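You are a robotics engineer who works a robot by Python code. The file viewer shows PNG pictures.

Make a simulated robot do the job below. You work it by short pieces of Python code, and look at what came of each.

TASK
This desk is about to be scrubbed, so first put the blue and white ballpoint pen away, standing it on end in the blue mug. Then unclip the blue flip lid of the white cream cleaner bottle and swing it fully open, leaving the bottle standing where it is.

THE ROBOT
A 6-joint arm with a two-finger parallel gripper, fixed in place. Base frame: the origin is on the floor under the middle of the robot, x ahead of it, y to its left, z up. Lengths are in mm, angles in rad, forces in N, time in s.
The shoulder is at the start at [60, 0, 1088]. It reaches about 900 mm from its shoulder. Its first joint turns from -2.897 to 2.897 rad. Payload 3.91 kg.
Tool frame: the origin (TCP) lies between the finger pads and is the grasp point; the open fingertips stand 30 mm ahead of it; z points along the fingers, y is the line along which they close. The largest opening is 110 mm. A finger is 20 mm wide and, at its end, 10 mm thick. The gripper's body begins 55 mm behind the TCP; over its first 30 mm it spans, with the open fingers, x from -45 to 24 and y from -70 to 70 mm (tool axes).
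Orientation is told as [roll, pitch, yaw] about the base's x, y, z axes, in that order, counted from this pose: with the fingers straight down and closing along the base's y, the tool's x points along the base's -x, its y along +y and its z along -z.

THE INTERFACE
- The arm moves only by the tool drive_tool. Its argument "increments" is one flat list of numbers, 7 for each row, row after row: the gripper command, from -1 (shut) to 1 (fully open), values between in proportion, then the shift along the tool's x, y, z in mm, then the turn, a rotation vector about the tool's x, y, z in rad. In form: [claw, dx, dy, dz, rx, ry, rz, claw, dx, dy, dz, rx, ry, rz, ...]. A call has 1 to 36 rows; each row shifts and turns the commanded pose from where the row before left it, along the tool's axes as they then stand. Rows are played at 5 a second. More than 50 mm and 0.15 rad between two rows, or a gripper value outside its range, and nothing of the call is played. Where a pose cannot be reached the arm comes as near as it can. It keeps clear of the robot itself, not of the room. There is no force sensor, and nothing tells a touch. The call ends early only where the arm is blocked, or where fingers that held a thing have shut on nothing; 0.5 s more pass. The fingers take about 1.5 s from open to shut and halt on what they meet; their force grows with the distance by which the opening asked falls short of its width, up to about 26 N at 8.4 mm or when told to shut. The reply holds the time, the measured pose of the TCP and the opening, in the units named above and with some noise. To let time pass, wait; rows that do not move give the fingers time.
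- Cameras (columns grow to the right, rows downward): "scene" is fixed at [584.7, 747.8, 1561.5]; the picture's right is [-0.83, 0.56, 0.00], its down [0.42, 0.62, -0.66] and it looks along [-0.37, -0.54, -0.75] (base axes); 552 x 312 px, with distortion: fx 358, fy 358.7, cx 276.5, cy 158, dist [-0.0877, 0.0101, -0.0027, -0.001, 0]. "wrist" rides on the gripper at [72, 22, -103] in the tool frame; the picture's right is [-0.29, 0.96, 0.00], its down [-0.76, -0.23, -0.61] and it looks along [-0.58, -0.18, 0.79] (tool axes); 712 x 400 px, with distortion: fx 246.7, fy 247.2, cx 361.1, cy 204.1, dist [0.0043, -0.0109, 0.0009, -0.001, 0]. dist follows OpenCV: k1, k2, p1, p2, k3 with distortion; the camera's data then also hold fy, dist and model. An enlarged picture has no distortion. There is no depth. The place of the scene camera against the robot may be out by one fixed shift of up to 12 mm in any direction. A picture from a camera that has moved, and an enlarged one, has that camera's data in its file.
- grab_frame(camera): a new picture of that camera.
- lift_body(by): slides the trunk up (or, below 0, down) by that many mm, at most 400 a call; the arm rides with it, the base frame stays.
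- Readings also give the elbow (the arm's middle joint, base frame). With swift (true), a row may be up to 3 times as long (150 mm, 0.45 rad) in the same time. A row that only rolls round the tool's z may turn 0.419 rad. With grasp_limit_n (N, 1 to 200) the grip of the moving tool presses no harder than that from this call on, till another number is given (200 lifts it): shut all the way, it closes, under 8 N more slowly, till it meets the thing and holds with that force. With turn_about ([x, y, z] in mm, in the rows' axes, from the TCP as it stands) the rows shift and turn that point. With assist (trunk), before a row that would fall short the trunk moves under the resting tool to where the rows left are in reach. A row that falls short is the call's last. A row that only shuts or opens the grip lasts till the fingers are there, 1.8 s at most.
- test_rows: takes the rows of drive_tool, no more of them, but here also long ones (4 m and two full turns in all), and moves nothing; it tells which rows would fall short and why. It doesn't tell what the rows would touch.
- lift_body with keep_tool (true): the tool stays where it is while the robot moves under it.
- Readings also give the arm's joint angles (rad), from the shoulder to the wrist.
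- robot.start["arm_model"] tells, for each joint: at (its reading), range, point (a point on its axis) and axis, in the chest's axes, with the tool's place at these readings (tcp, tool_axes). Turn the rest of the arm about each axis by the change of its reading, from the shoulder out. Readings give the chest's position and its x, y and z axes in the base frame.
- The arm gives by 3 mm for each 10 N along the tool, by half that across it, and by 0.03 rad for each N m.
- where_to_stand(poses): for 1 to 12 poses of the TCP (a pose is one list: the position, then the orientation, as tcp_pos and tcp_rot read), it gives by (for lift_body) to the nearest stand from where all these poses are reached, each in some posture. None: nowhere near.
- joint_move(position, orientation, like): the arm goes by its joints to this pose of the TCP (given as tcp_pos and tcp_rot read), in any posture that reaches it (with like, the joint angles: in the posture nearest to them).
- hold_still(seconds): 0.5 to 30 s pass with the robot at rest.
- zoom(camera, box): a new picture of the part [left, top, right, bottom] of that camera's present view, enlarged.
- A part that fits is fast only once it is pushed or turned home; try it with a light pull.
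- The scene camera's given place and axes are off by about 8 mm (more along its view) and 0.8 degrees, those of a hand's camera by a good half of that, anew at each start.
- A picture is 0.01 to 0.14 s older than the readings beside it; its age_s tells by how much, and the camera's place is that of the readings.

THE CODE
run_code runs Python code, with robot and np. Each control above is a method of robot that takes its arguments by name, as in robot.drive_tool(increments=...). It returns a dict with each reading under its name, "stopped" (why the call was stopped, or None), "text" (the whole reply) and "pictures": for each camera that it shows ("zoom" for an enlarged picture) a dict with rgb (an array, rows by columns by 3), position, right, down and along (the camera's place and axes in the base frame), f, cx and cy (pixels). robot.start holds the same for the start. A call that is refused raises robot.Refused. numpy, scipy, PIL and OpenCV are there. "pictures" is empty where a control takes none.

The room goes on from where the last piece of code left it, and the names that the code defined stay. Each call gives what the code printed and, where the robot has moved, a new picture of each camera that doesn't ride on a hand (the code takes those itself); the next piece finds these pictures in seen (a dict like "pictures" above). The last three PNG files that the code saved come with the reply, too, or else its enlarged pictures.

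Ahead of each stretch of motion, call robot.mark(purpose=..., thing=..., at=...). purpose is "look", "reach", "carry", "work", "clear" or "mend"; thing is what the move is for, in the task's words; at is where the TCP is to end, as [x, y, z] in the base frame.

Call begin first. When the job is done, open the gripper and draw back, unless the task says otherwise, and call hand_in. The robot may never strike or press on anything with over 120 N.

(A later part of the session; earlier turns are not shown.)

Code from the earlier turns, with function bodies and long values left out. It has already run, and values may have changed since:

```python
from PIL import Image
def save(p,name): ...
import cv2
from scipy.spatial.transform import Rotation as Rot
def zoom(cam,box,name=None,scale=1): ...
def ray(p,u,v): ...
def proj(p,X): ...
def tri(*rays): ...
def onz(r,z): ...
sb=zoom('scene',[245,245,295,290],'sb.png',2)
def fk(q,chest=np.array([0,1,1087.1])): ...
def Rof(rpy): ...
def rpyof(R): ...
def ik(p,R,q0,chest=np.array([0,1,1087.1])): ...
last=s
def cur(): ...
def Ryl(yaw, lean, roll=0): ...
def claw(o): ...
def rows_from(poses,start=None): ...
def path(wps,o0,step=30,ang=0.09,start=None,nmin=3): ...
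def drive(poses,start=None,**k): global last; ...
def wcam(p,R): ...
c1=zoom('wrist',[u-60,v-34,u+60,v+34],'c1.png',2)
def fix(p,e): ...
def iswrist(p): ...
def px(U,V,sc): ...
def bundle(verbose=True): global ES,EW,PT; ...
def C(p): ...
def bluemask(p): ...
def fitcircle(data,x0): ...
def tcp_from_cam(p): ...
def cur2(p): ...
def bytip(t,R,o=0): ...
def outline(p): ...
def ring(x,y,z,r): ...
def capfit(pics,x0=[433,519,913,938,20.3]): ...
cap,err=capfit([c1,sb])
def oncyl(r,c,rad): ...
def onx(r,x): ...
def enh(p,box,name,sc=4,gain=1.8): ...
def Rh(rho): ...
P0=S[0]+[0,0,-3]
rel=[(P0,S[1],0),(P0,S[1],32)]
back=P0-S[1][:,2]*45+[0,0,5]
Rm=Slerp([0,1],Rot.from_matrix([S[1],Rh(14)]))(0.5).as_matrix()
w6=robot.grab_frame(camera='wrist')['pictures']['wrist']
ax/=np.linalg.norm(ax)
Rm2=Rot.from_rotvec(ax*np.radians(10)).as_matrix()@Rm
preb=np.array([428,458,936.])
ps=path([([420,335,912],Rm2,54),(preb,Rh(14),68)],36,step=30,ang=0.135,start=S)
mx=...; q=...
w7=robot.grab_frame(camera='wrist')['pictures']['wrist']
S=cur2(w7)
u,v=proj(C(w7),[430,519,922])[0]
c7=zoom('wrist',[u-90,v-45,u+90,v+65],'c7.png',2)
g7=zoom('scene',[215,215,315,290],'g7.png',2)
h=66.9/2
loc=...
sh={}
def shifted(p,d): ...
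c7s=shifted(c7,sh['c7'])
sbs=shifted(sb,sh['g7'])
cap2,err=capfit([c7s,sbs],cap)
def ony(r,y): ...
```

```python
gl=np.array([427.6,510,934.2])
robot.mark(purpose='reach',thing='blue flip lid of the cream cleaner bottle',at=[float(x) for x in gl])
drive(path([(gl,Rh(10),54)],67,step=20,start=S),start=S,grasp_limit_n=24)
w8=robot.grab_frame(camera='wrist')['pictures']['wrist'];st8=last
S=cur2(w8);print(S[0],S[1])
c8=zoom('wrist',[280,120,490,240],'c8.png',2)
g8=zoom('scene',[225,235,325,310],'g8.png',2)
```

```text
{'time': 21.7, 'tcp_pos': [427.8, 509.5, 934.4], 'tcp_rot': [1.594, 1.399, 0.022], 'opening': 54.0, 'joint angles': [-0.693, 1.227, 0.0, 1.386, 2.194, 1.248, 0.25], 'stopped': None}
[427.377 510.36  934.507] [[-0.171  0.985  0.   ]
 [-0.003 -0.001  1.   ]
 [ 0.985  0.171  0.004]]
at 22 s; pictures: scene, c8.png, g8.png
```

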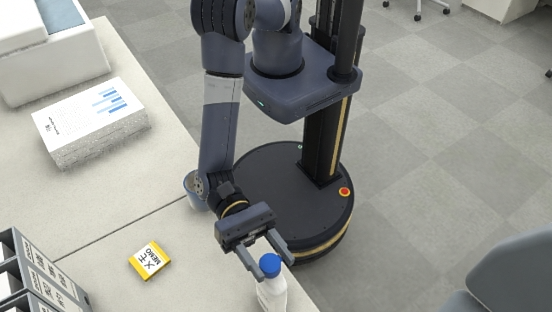

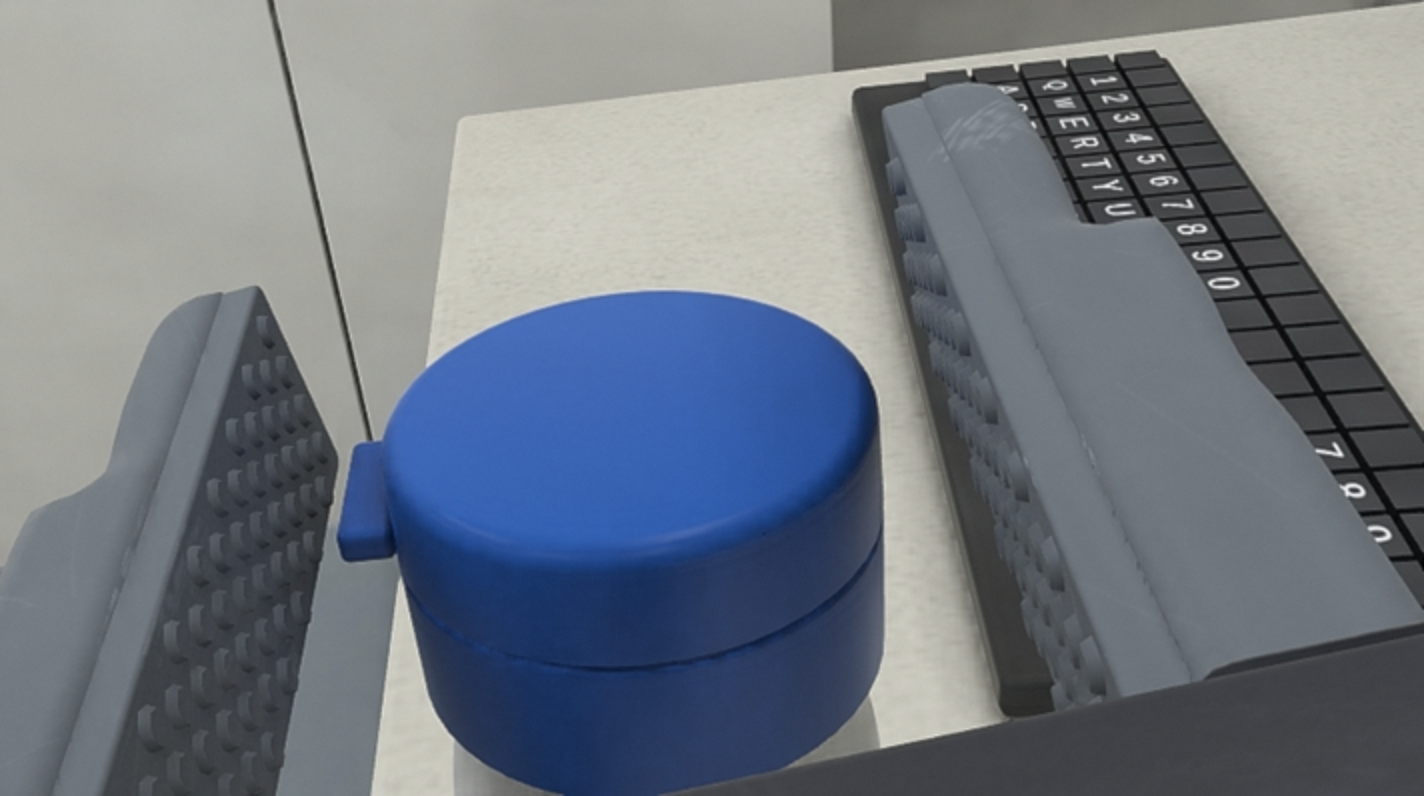

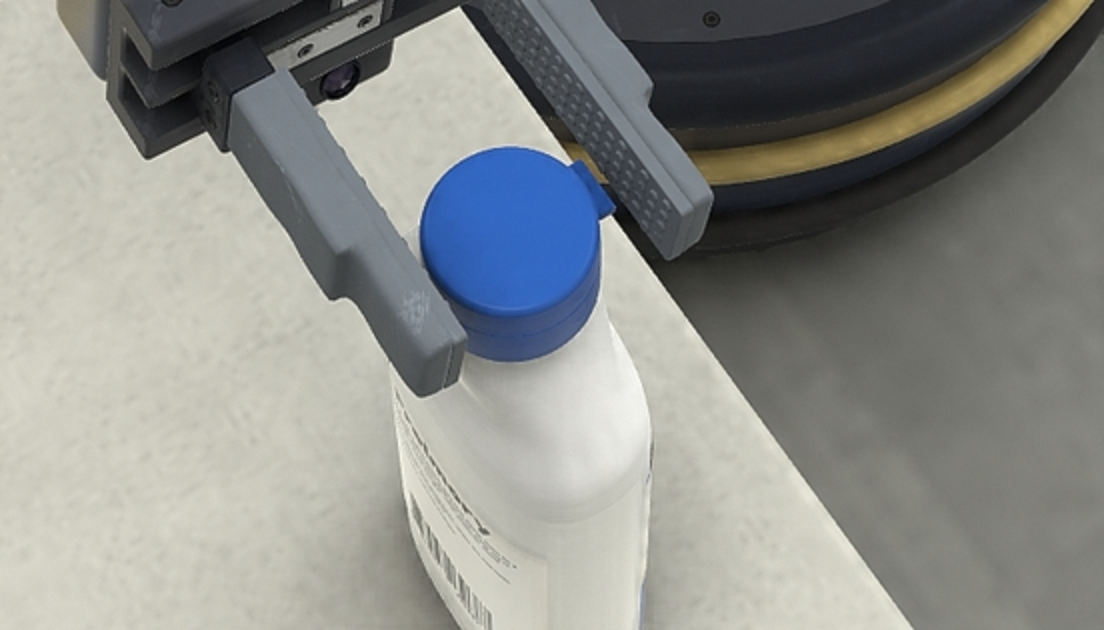

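```python
for n,a,b in [('front top',(260,286),(694,211)),('front low',(337,462),(669,260)),('back top',(881,107),(466,339))]:
    print(n,tri(ray(C(c8),*px(*a,2)),ray(C(g8),*px(*b,2))))
for t in [(10,-27,30),(-10,-27,30),(10,27,30),(-10,27,30)]: print(t,S[0]+S[1]@np.array(t))
cap3,err=capfit([c8,g8],cap2);print(cap3,err)
for uv in [(470,640),(620,667),(760,642),(850,585)]: print('seam',oncyl(ray(C(c8),*px(*uv,2)),cap3,cap3[4]))
print('tab',ony(ray(C(c8),*px(339,535,2)),cap3[1]-7),ony(ray(C(c8),*px(343,561,2)),cap3[1]-7))
```

```text
front top (array([397.862, 539.885, 939.527]), [0.03272173006044035, 0.0327217300603378])
front low (array([402.193, 539.156, 920.685]), [1.2792026478868435, 1.2792026478868457])
back top (array([453.824, 539.162, 949.095]), [2.058126442243792, 2.058126442243811])
(10, -27, 30) [399.066 540.343 939.849]
(-10, -27, 30) [402.485 540.412 920.144]
(10, 27, 30) [452.271 540.308 949.08 ]
(-10, 27, 30) [455.69  540.377 929.375]
[427.946 518.79  912.029 937.493  17.819] 0.5760821244353286
seam [415.764 505.786 925.36 ]
seam [426.982 500.998 925.456]
seam [437.298 503.623 924.359]
seam [445.485 515.646 919.276]
tab [406.415 511.79  931.949] [406.218 511.79  929.468]
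at 22 s; pictures: none, as the robot has not moved
```

```python
def overlay(p,curves,name,sc=2):
    im=cv2.resize(p['rgb'],None,fx=sc,fy=sc,interpolation=cv2.INTER_CUBIC).copy()
    for cv,col in curves:
        uv=(proj(C(p),cv)+.5)*sc-.5
        cv2.polylines(im,[np.round(uv).astype(np.int32)],True,col,1,cv2.LINE_AA)
    Image.fromarray(im).save(name)
def pads(S,o): return [(np.array([S[0]+S[1]@np.array([x,sy*o/2,z]) for x,z in ((10,30),(-10,30),(-10,-10),(10,-10))]),(255,255,0)) for sy in (-1,1)]
cv=[(ring(430,520,z,19.6),(255,0,0)) for z in (910.8,924.4,934.0)]+pads(S,54)
overlay(c8,cv,'o1.png');overlay(g8,cv,'o2.png')
```

```text
at 22 s; pictures: o1.png, o2.png
```

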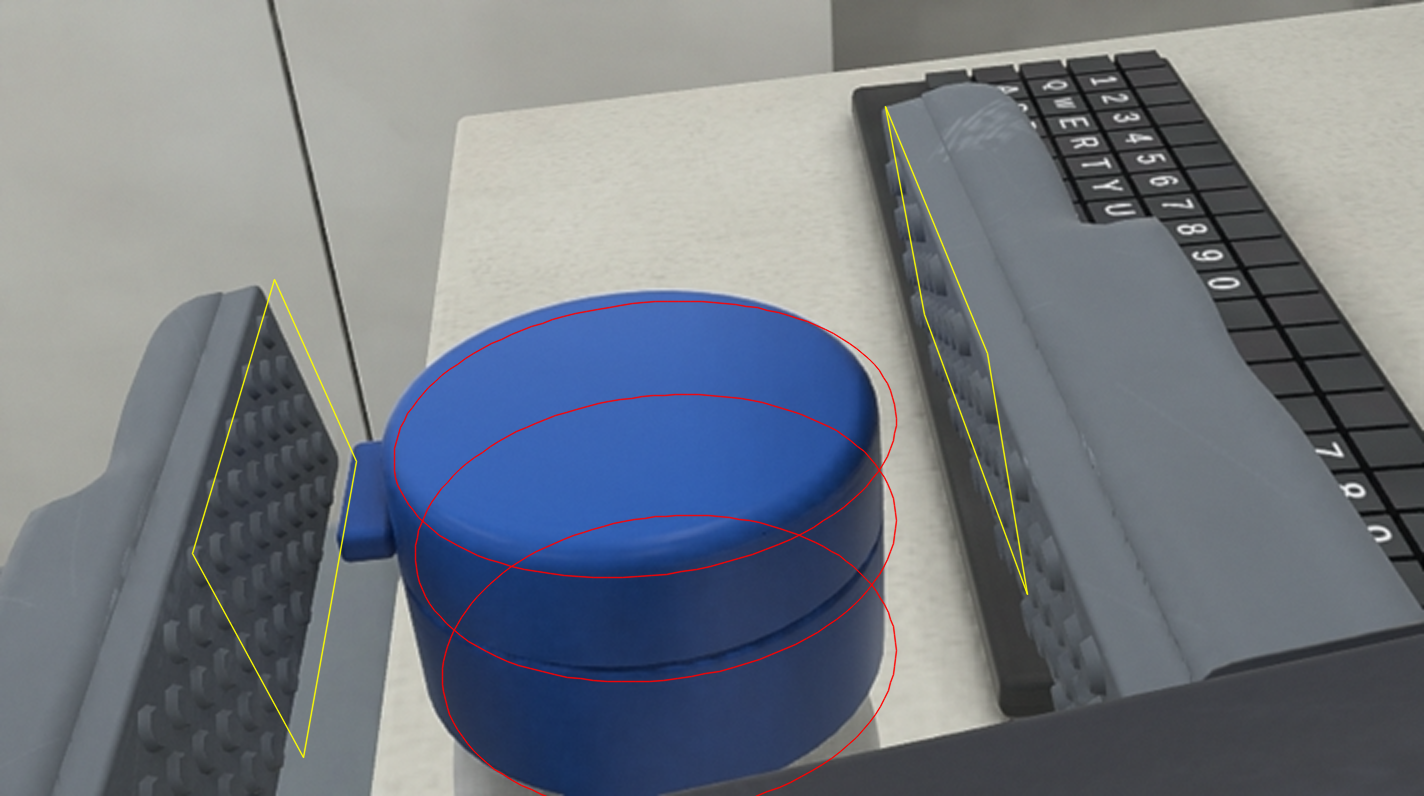

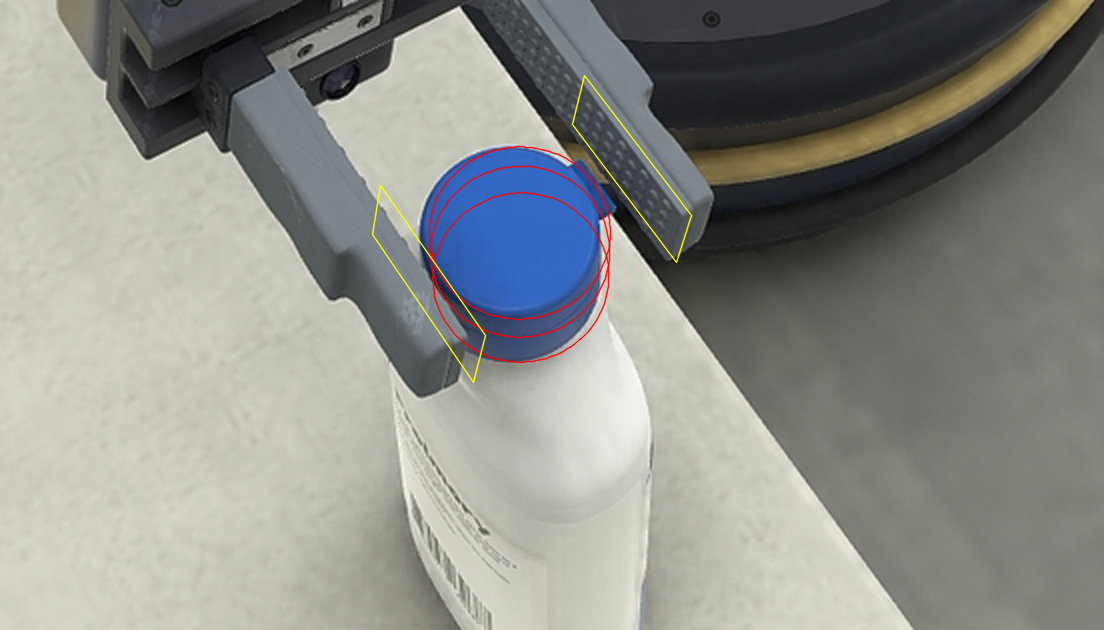

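```python
H=np.array([449.6,520,924.6])
def about(P,R,deg,dz=0):
    M=Rot.from_euler('y',np.radians(deg)).as_matrix();return H+M@(P-H)+[0,0,dz],M@R
G=(S[0].copy(),S[1].copy())
b0=zoom('scene',[235,262,315,312],'b0.png',2)
robot.mark(purpose='work',thing='blue flip lid of the cream cleaner bottle',at=[float(x) for x in about(*G,9)[0]])
drive([(G[0],G[1],0)],start=G,grasp_limit_n=24)
if 38<last['opening']<46:
    drive([about(*G,a,dz)+(0,) for a,dz in ((1,-.6),(3,-1),(5,-1),(7,-1),(9,-1))],start=G)
    cmd=about(*G,9,-1)
c9=zoom('wrist',[280,120,490,240],'c9.png',2)
g9=zoom('scene',[235,262,315,312],'g9.png',2)
print(cmd[0],cur2(c9)[0])
```

```text
{'time': 22.7, 'tcp_pos': [427.8, 509.6, 934.5], 'tcp_rot': [1.587, 1.4, 0.017], 'opening': 43.4, 'joint angles': [-0.693, 1.225, 0.0, 1.386, 2.194, 1.246, 0.251], 'stopped': None}
{'time': 24.0, 'tcp_pos': [428.9, 509.1, 937.5], 'tcp_rot': [1.84, 1.548, 0.268], 'opening': 43.4, 'joint angles': [-0.689, 1.22, 0.0, 1.388, 2.19, 1.248, 0.405], 'stopped': None}
[429.2   510.36  936.861] [429.506 509.721 936.772]
at 24 s; pictures: scene, b0.png, c9.png, g9.png
```

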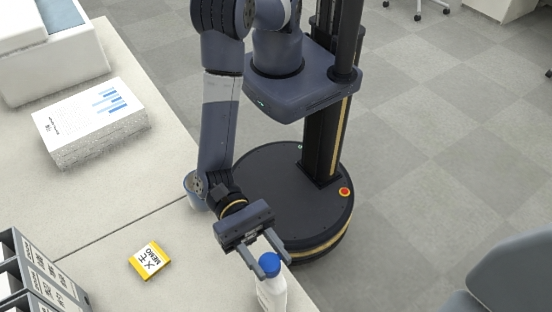

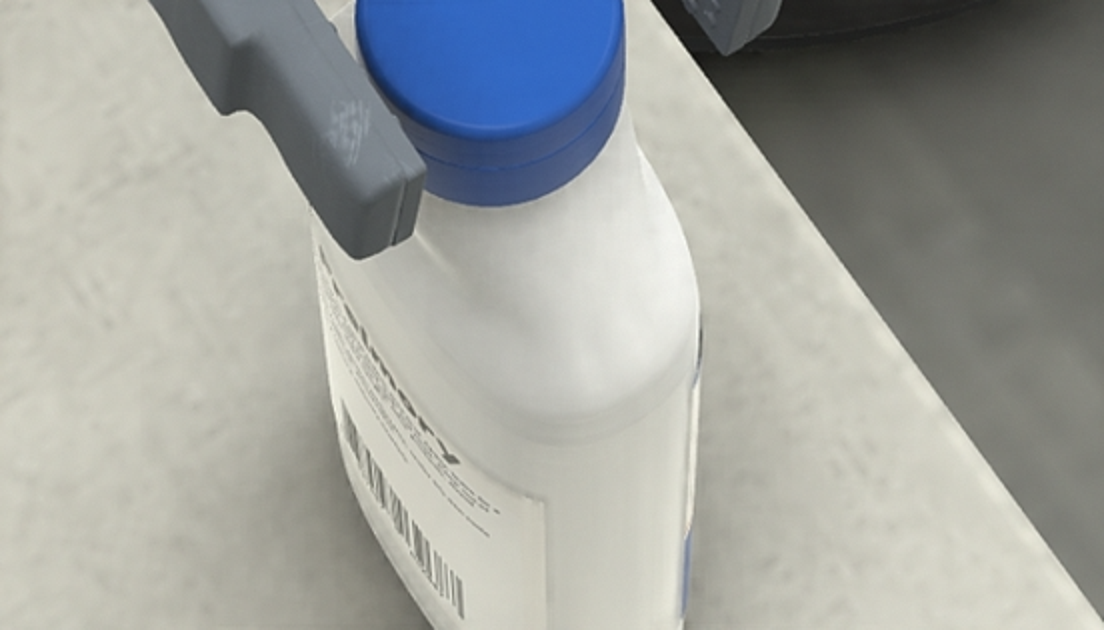

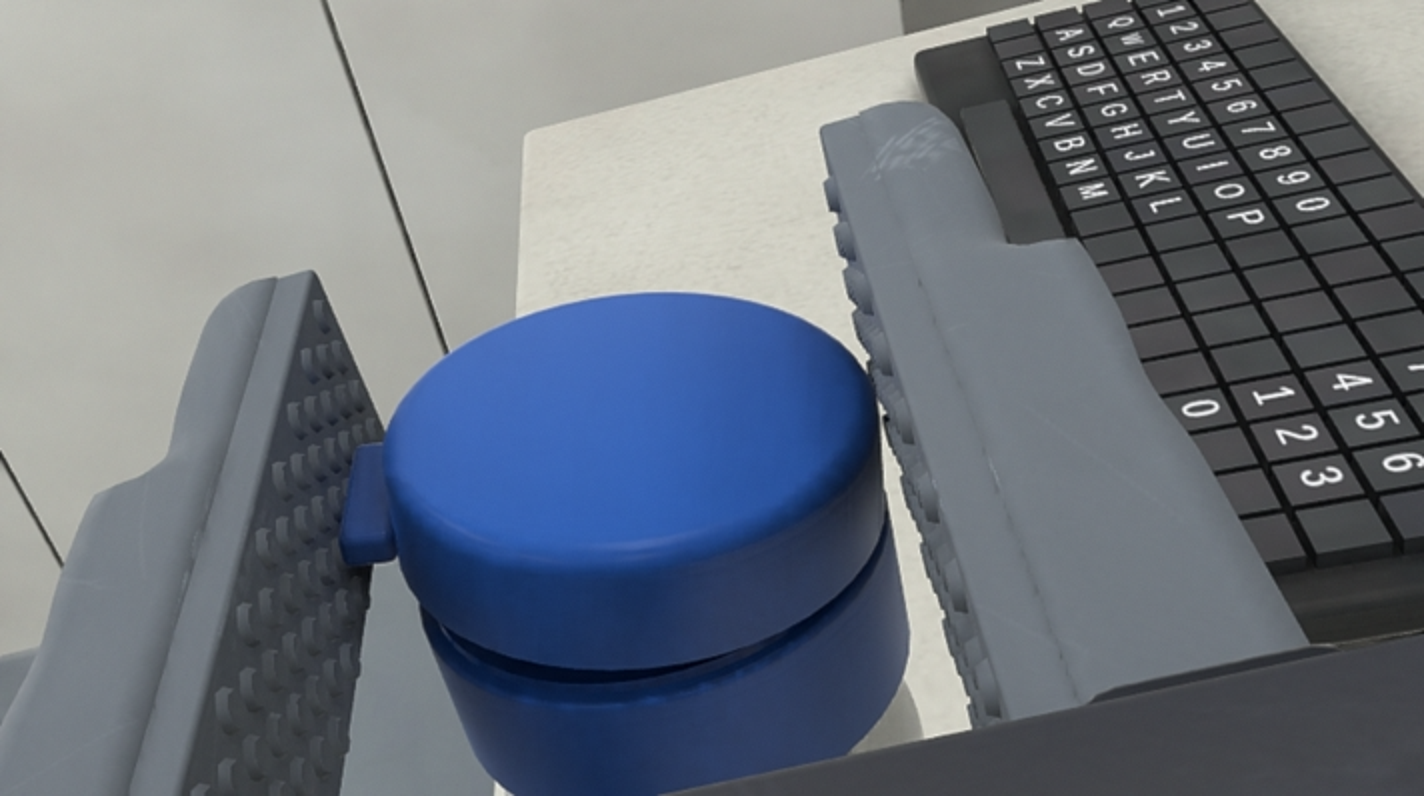

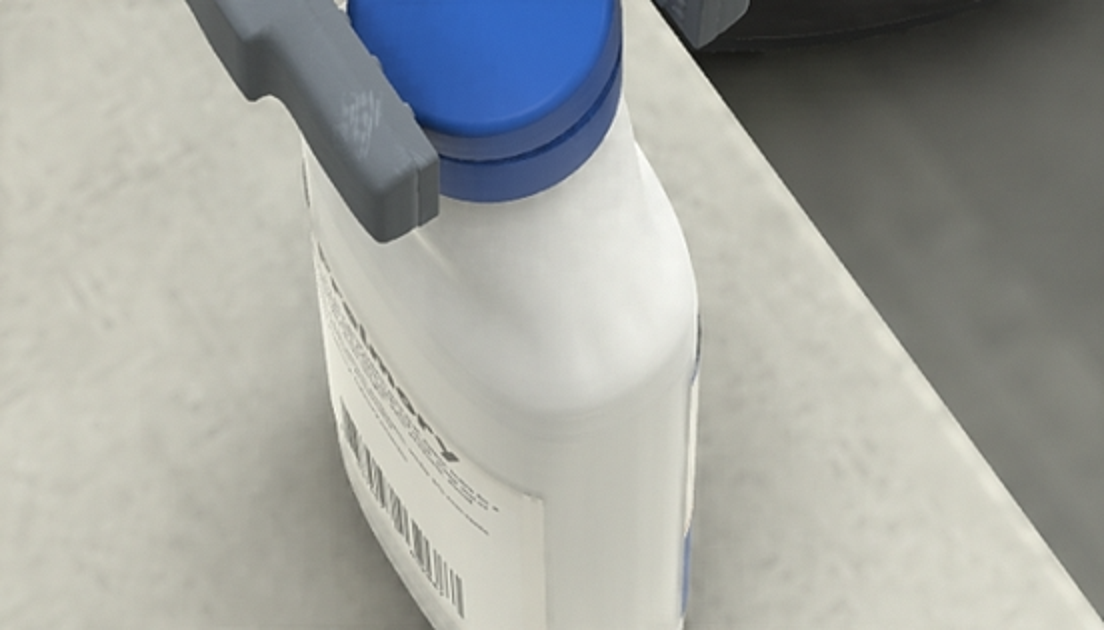

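```python
def shift_vs(ref,new,box):
    a=cv2.cvtColor(ref['rgb'],cv2.COLOR_RGB2GRAY);b=cv2.cvtColor(new['rgb'],cv2.COLOR_RGB2GRAY)
    a=cv2.resize(a,None,fx=2,fy=2,interpolation=cv2.INTER_CUBIC);b=cv2.resize(b,None,fx=2,fy=2,interpolation=cv2.INTER_CUBIC)
    r=cv2.matchTemplate(b,a[box[1]:box[3],box[0]:box[2]],cv2.TM_CCOEFF_NORMED);_,m,_,l=cv2.minMaxLoc(r)
    return (l[0]-box[0],l[1]-box[1],round(m,2))
def bottle_shift(name=None):
    n=zoom('scene',[235,262,315,312],name,2)
    return {'cap':shift_vs(b0,n,(490,165,620,225)),'shoulder':shift_vs(b0,n,(620,200,730,400)),'barcode':shift_vs(b0,n,(370,480,480,610))}
print(bottle_shift())
robot.mark(purpose='work',thing='blue flip lid of the cream cleaner bottle',at=[float(x) for x in about(*G,52)[0]])
drive([about(*G,a,dz)+(0,) for a,dz in ((13,-.8),(20,-.5),(27,-.3),(34,-.3),(41,-.3),(48,-.3),(52,-.3))],start=cmd,grasp_limit_n=12)
cmd=about(*G,52,-.3)
c10=zoom('wrist',[280,120,490,240],'c10.png',2)
g10=zoom('scene',[225,235,325,310],'g10.png',2)
print(bottle_shift('b.png'),cmd[0],cur2(c10)[0])
```

```text
{'cap': (-3, -4, 1.0), 'shoulder': (-2, -3, 0.99), 'barcode': (0, -1, 0.99)}
{'time': 25.8, 'tcp_pos': [443.5, 511.6, 949.1], 'tcp_rot': [-1.574, 0.839, 3.136], 'opening': 43.6, 'joint angles': [-0.672, 1.204, 0.0, 1.354, 2.161, 1.223, 1.204], 'stopped': None}
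{'cap': (-13, 6, 1.0), 'shoulder': (-8, 4, 0.98), 'barcode': (-3, 0, 0.93)} [443.725 510.36  947.911] [444.372 511.262 948.048]
at 26 s; pictures: scene, c10.png, g10.png, b.png
```

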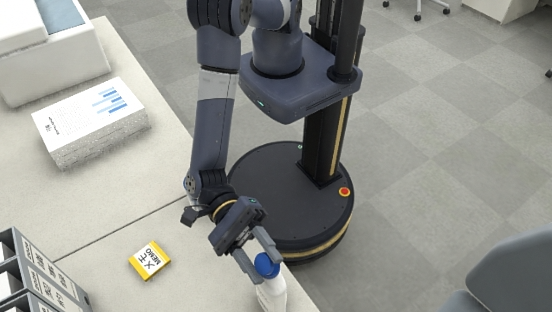

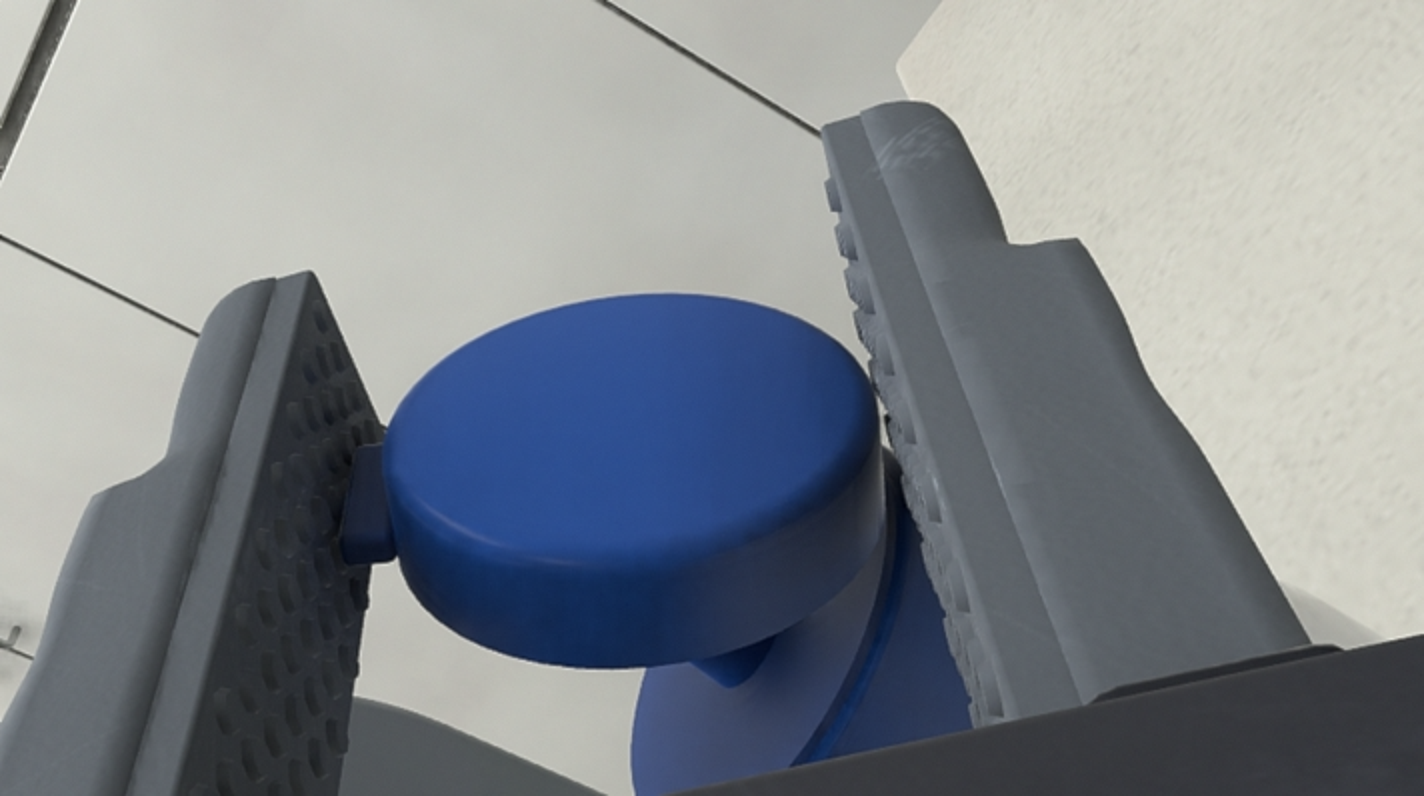

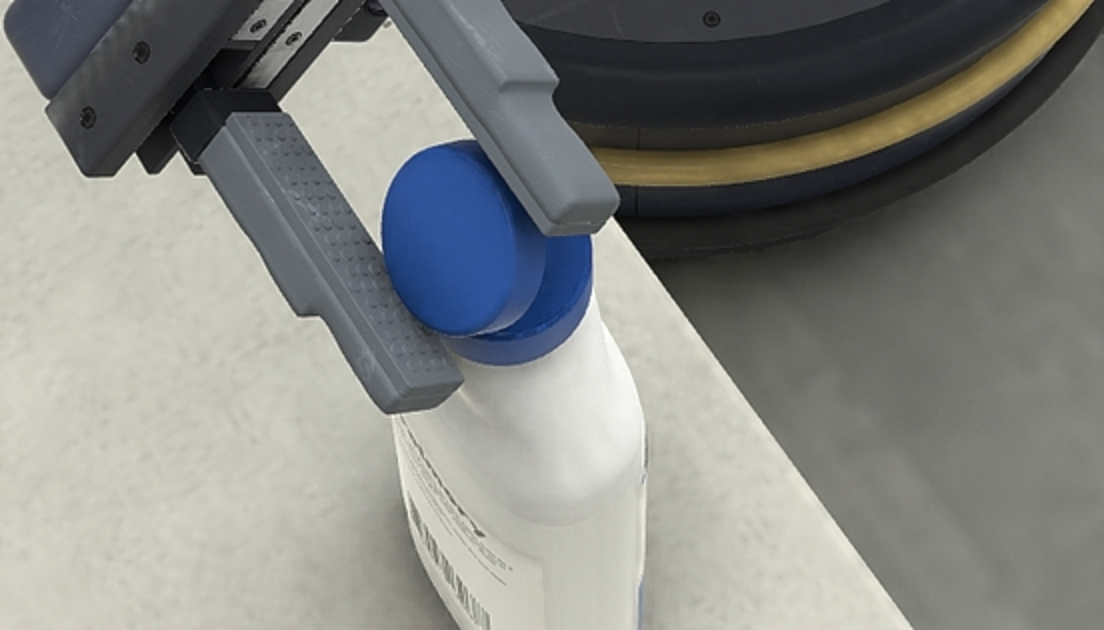

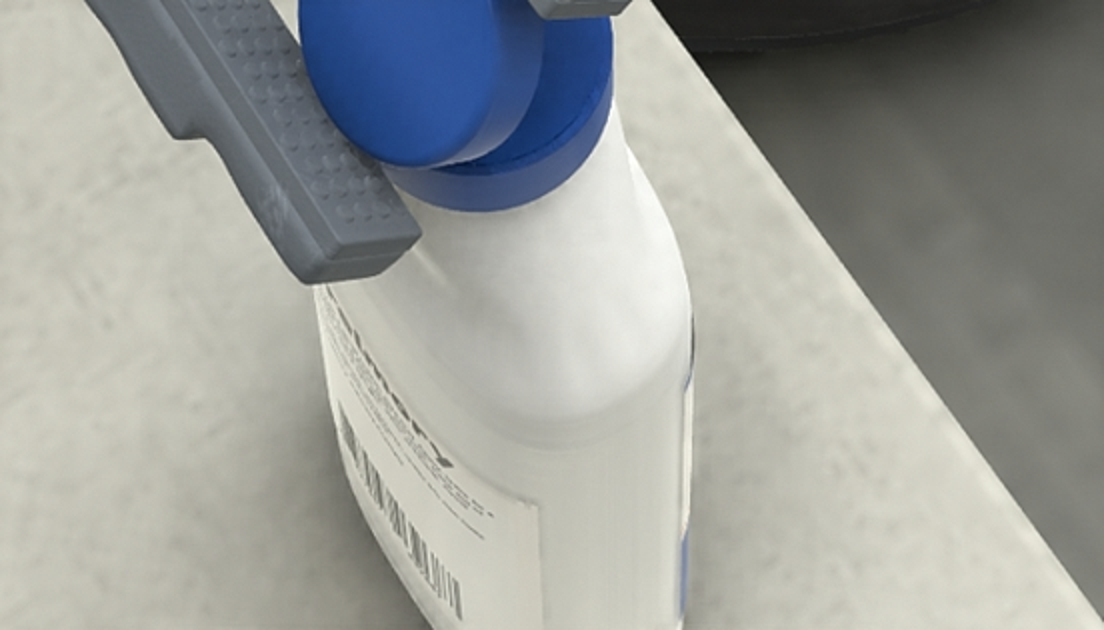

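```python
ps=[]
for a,k in ((56,.25),(63,.6),(70,1),(77,1),(84,1),(91,1),(96,1)):
    H=np.array([449.6,520,924.6+2.0*k]);ps.append(about(*G,a,-.3)+(0,))
robot.mark(purpose='work',thing='blue flip lid of the cream cleaner bottle',at=[float(x) for x in ps[-1][0]])
drive(ps,start=cmd);cmd=ps[-1][:2]
c11=zoom('wrist',[280,120,490,240],'c11.png',2)
g11=zoom('scene',[225,235,325,310],'g11.png',2)
print(bottle_shift('b.png'),cmd[0],cur2(c11)[0])
```

```text
{'time': 27.5, 'tcp_pos': [459.5, 508.7, 947.2], 'tcp_rot': [-1.575, 0.072, 3.139], 'opening': 43.6, 'joint angles': [-0.649, 1.222, 0.0, 1.306, 2.131, 1.218, 2.007], 'stopped': None}
{'cap': (-5, -1, 1.0), 'shoulder': (-3, -1, 0.98), 'barcode': (-2, 0, 0.99)} [459.787 510.36  947.575] [460.068 509.548 947.158]
at 27 s; pictures: scene, c11.png, g11.png, b.png
```

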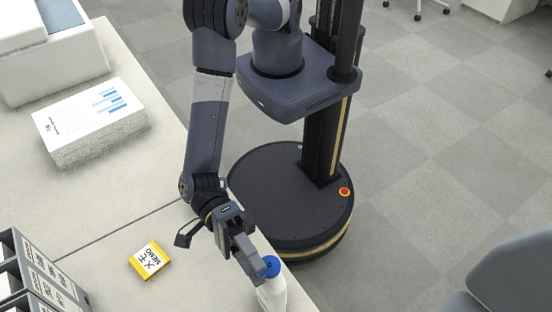

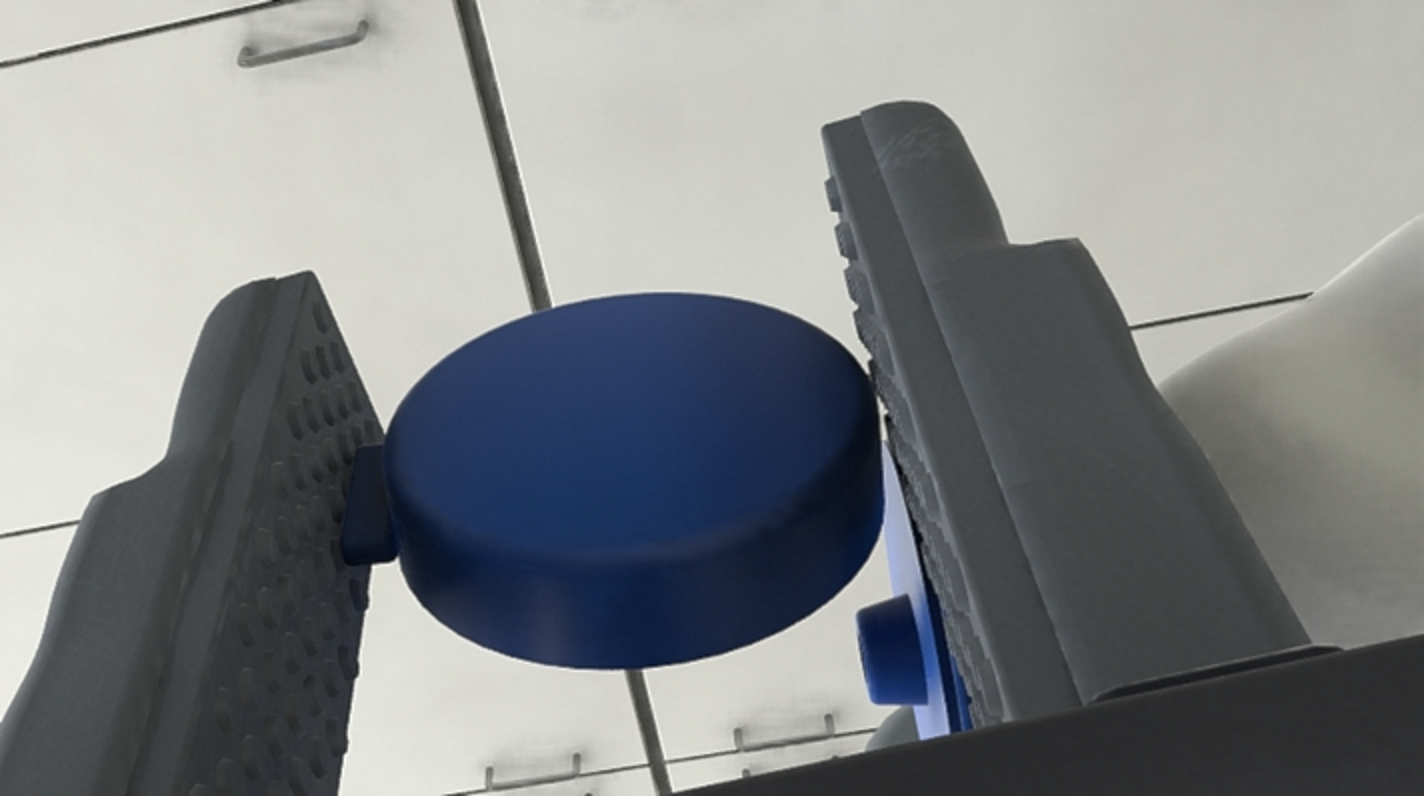

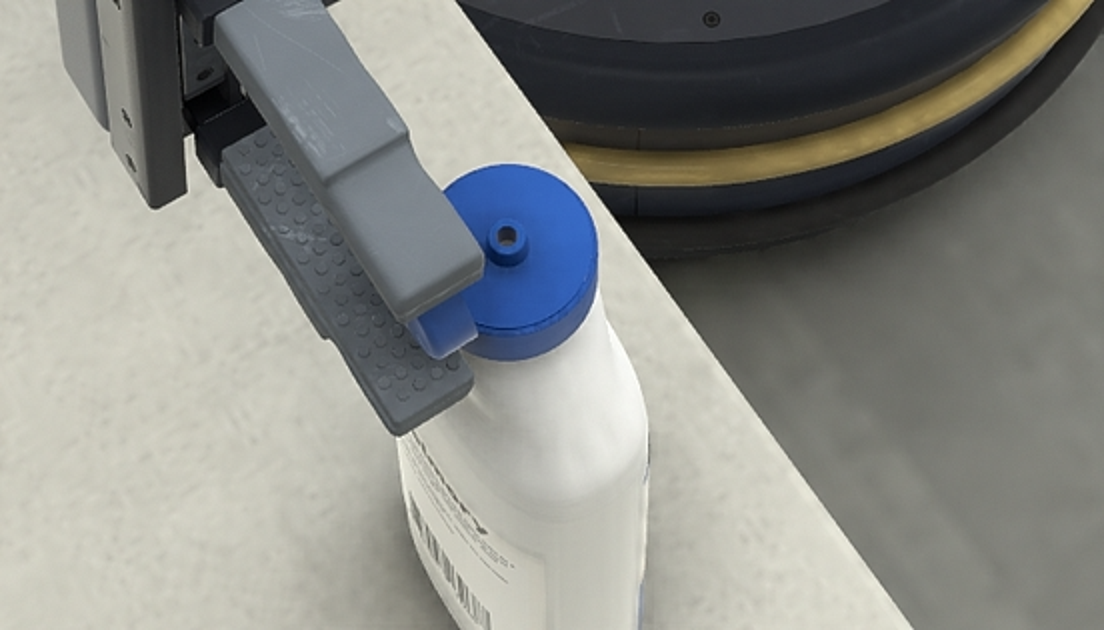

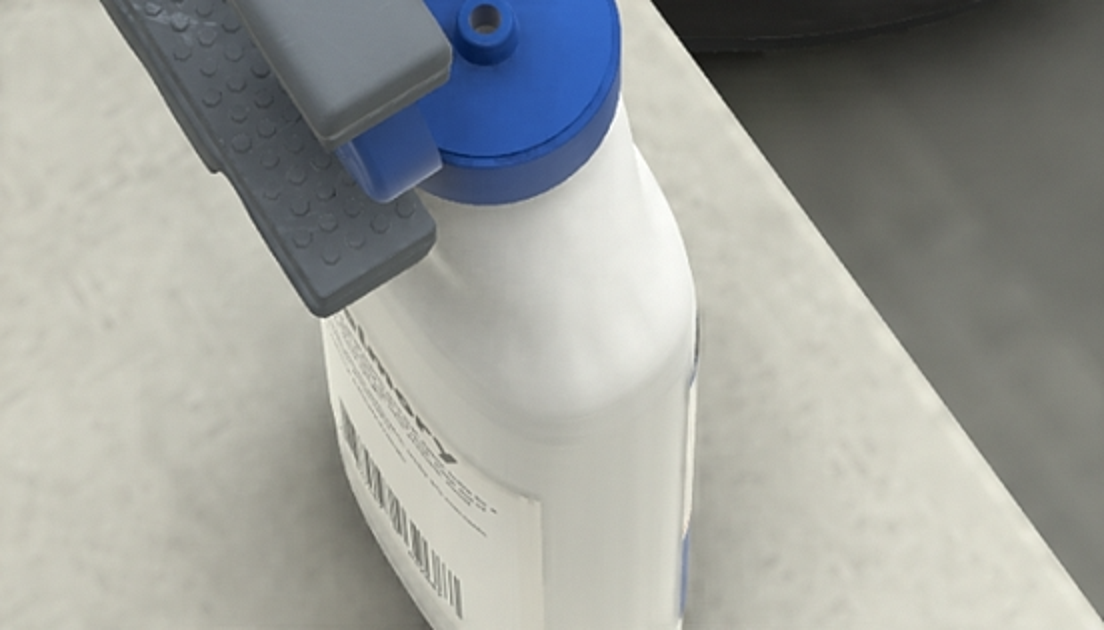

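```python
def bypad(cx,cz,rho,o,y=510.4):
    R=Rh(rho);return (np.array([H[0]+cx,y,H[2]+cz])+R[:,1]*o/2,R,o)
ps=[(cmd[0],cmd[1],54),bypad(5,50,-81,62),bypad(-2,51,-73,72),bypad(-9,49,-66,82)]
for p in ps: print(p[0])
robot.mark(purpose='work',thing='blue flip lid of the cream cleaner bottle',at=[float(x) for x in ps[-1][0]])
drive(ps,start=cmd);cmd=ps[-1][:2]
c12=zoom('wrist',[260,100,510,240],'c12.png',2)
g12=zoom('scene',[225,235,325,310],'g12.png',2)
print(bottle_shift(),cmd[0],cur2(c12)[0])
```

```text
[459.787 510.36  947.575]
[459.449 510.4   945.982]
[458.125 510.4   943.173]
[457.276 510.4   938.145]
{'time': 28.9, 'tcp_pos': [458.3, 509.7, 939.0], 'tcp_rot': [-1.571, 0.424, 3.139], 'opening': 82.1, 'joint angles': [-0.653, 1.243, 0.0, 1.3, 2.136, 1.222, 1.642], 'stopped': None}
{'cap': (-2, 1, 1.0), 'shoulder': (-2, 0, 0.99), 'barcode': (-2, 0, 0.99)} [457.276 510.4   938.145] [457.919 510.432 938.266]
at 29 s; pictures: scene, c12.png, g12.png
```

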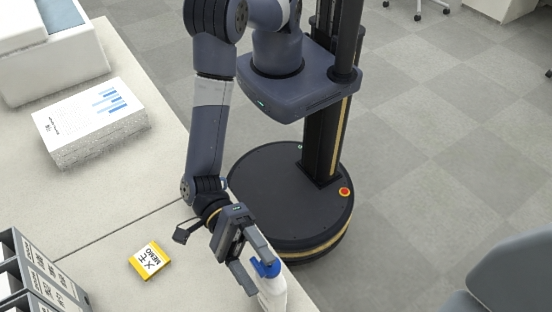

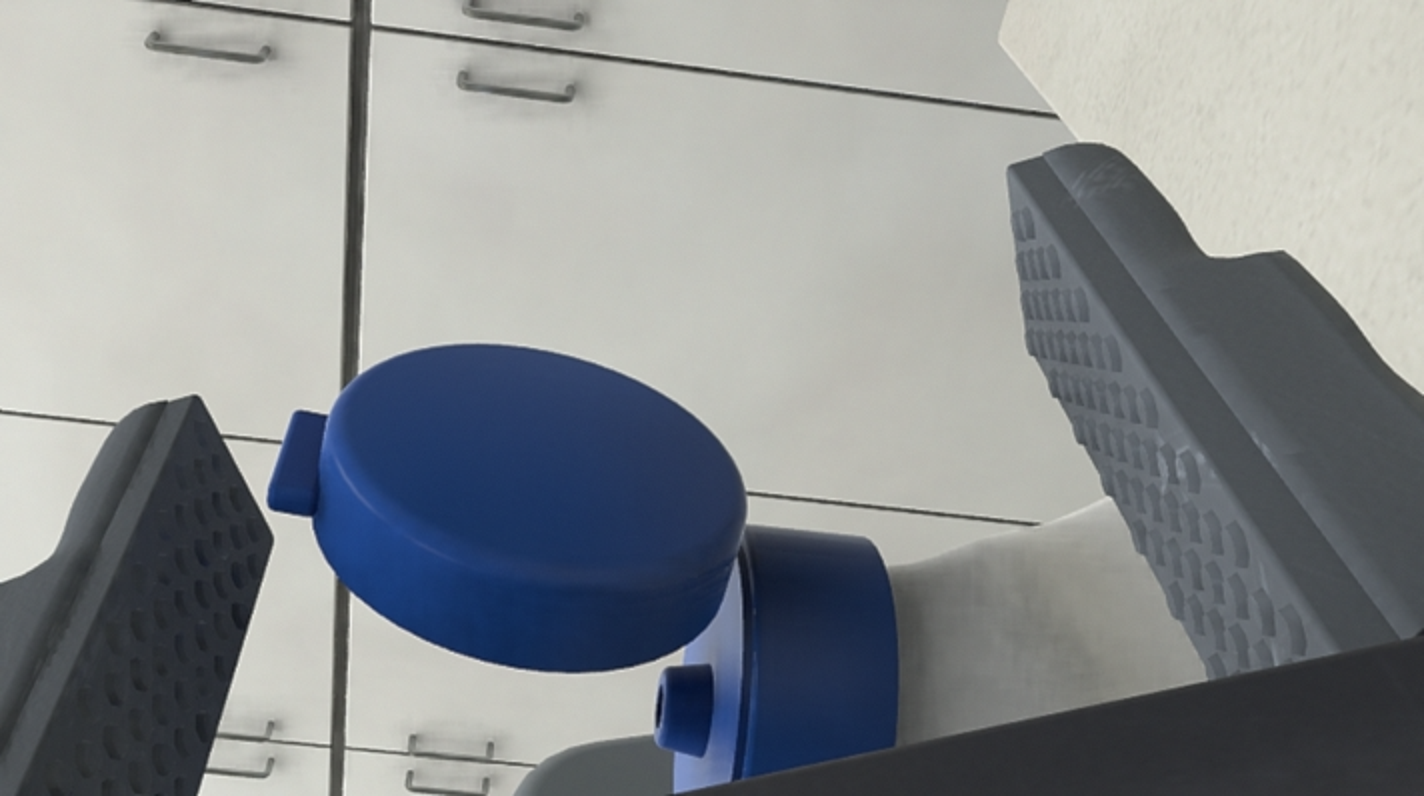

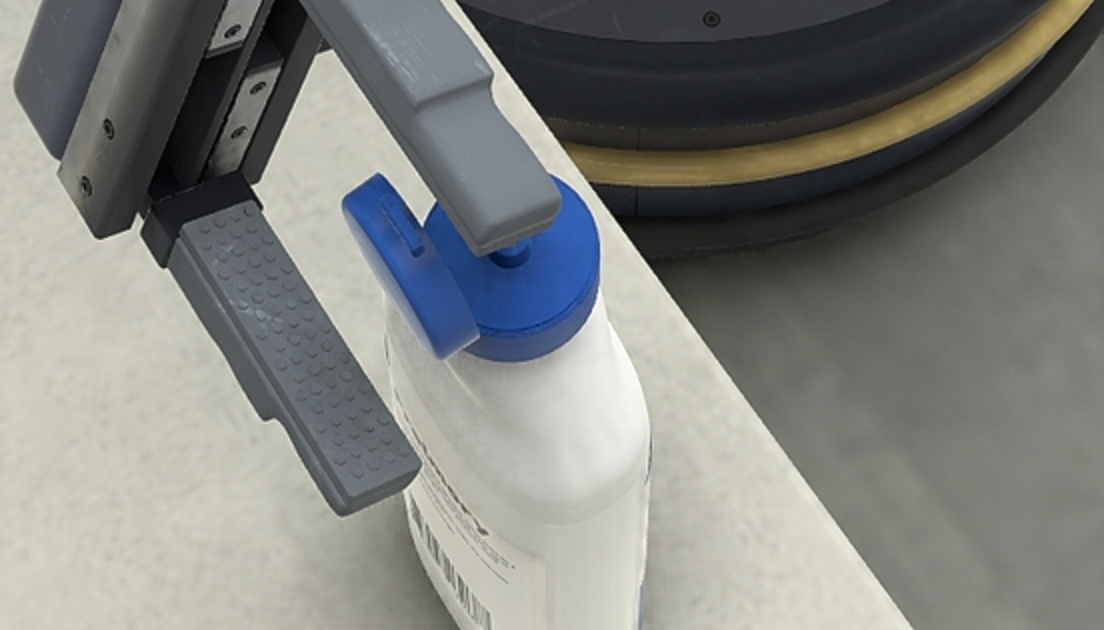

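```python
def push(theta,rho=-66,o=88):
    t_=np.radians(theta);r=np.array([-np.cos(t_),np.sin(t_)]);t=np.array([np.sin(t_),np.cos(t_)])
    u=np.array([-np.sin(np.radians(rho)),np.cos(np.radians(rho))])
    c=r*(35-10*(u@r))+t*(-2-10*abs(u@t))
    return bypad(c[0],c[1],rho,o)
def lidmodel(theta):
    M=Rot.from_euler('y',np.radians(theta)).as_matrix()
    tab=np.array([[407.1,513,929.4],[407.1,527,929.4],[411,527,929.4],[411,513,929.4]])
    return [(H+(c-H)@M.T) for c in (ring(430,520,924.6,19.6),ring(430,520,934,19.4),tab)]
ps=[bypad(-11,40,-66,88),push(94),push(104),push(115),push(124),push(130)]
robot.mark(purpose='work',thing='blue flip lid of the cream cleaner bottle',at=[float(x) for x in ps[-1][0]])
drive(ps,start=cmd);cmd=ps[-1][:2]
def look(theta):
    global cw,gs
    cw=zoom('wrist',[250,80,510,230]);gs=zoom('scene',[225,235,325,310])
    cv=[(c,(255,0,0)) for c in lidmodel(theta)]
    overlay(shifted(cw,sh['c7']),cv,'o1.png');overlay(shifted(gs,sh['g7']),cv,'o2.png')
    print(bottle_shift(),cmd[0],cur2(cw)[0])
look(130)
```

```text
{'time': 30.4, 'tcp_pos': [478.6, 509.2, 911.6], 'tcp_rot': [-1.569, 0.422, 3.141], 'opening': 88.4, 'joint angles': [-0.628, 1.332, 0.0, 1.19, 2.105, 1.223, 1.672], 'stopped': None}
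{'cap': (-2, 1, 1.0), 'shoulder': (-2, 0, 0.98), 'barcode': (-2, 0, 0.98)} [479.326 510.4   910.434] [479.421 510.248 910.974]
at 30 s; pictures: scene, o1.png, o2.png
```

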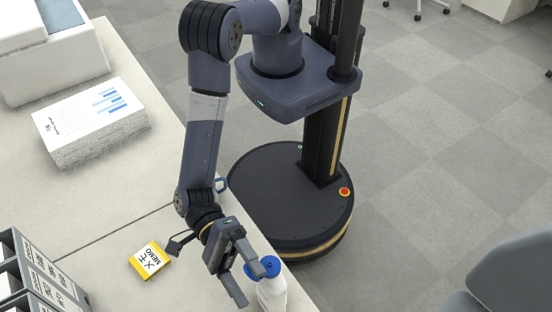

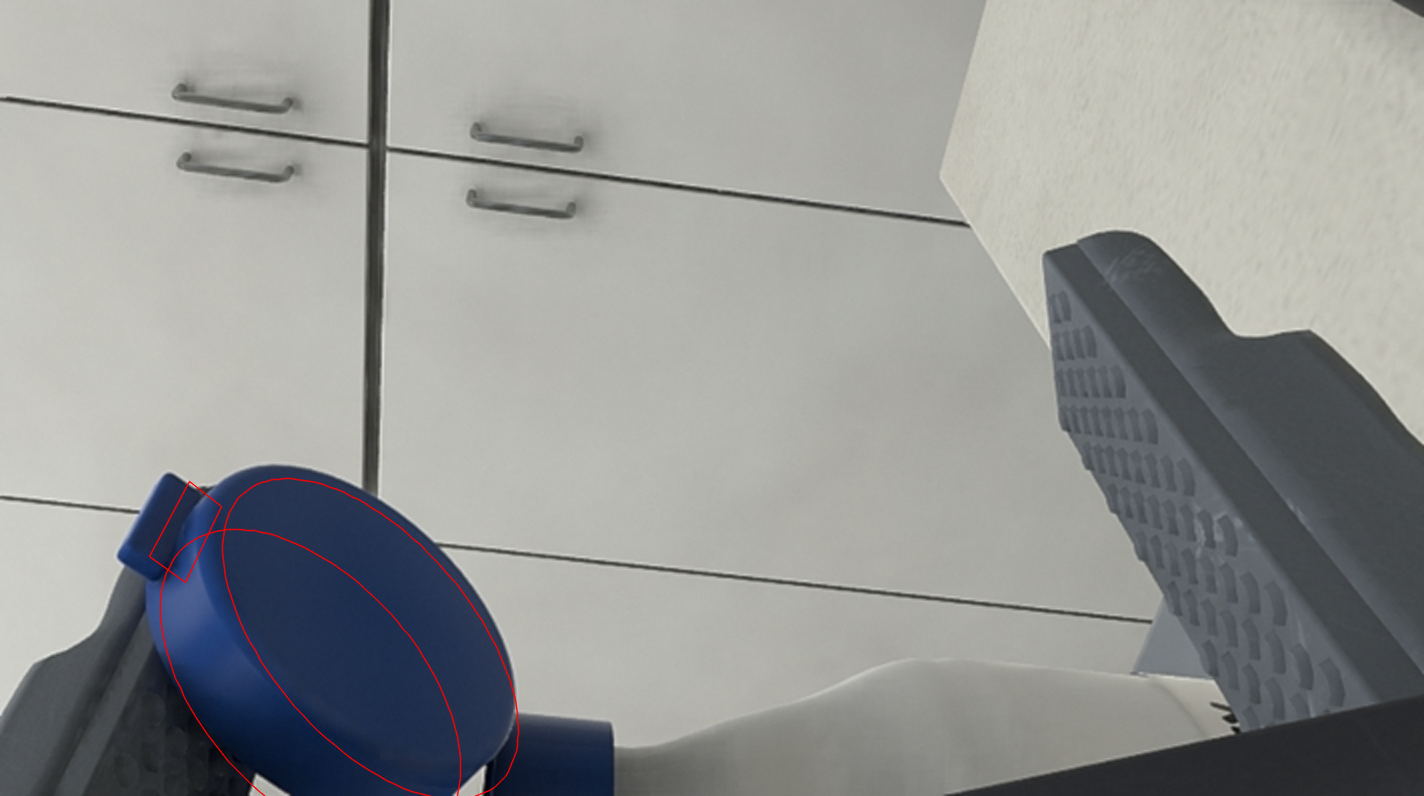

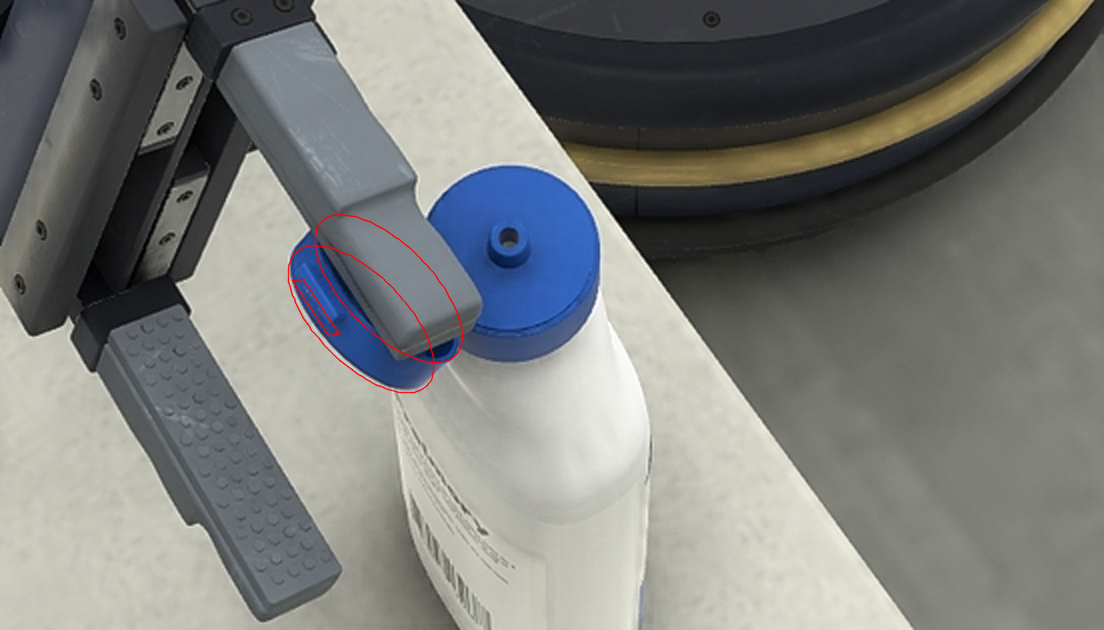

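```python
robot.mark(purpose='work',thing='blue flip lid of the cream cleaner bottle',at=[float(x) for x in push(174)[0]])
prev=130
for th_ in (143,155,165,174):
    ps=[push((prev+th_)/2),push(th_)]
    drive(ps,start=cmd);cmd=ps[-1][:2];prev=th_
    b=bottle_shift();print(th_,b)
    if np.hypot(b['cap'][0]+2,b['cap'][1]-1)>3: break
look(prev-3)
```

```text
{'time': 31.1, 'tcp_pos': [484.5, 509.9, 906.2], 'tcp_rot': [-1.569, 0.422, 3.14], 'opening': 88.4, 'joint angles': [-0.621, 1.351, 0.0, 1.162, 2.098, 1.222, 1.681], 'stopped': None}
143 {'cap': (-2, 1, 1.0), 'shoulder': (-2, 0, 0.98), 'barcode': (-2, 0, 0.98)}
{'time': 31.8, 'tcp_pos': [489.8, 510.1, 899.7], 'tcp_rot': [-1.571, 0.422, 3.14], 'opening': 88.4, 'joint angles': [-0.618, 1.37, 0.0, 1.141, 2.093, 1.222, 1.684], 'stopped': None}
155 {'cap': (-2, 1, 1.0), 'shoulder': (-2, 0, 0.98), 'barcode': (-2, 0, 0.97)}
{'time': 32.5, 'tcp_pos': [491.2, 509.6, 897.9], 'tcp_rot': [-1.572, 0.423, 3.139], 'opening': 88.9, 'joint angles': [-0.616, 1.377, 0.0, 1.129, 2.091, 1.222, 1.688], 'stopped': None}
165 {'cap': (-14, 8, 1.0), 'shoulder': (-10, 6, 0.97), 'barcode': (-4, 0, 0.92)}
{'cap': (-14, 8, 1.0), 'shoulder': (-10, 6, 0.97), 'barcode': (-4, 0, 0.92)} [490.841 510.4   896.349] [490.486 510.458 897.614]
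at 33 s; pictures: scene, o1.png, o2.png
```

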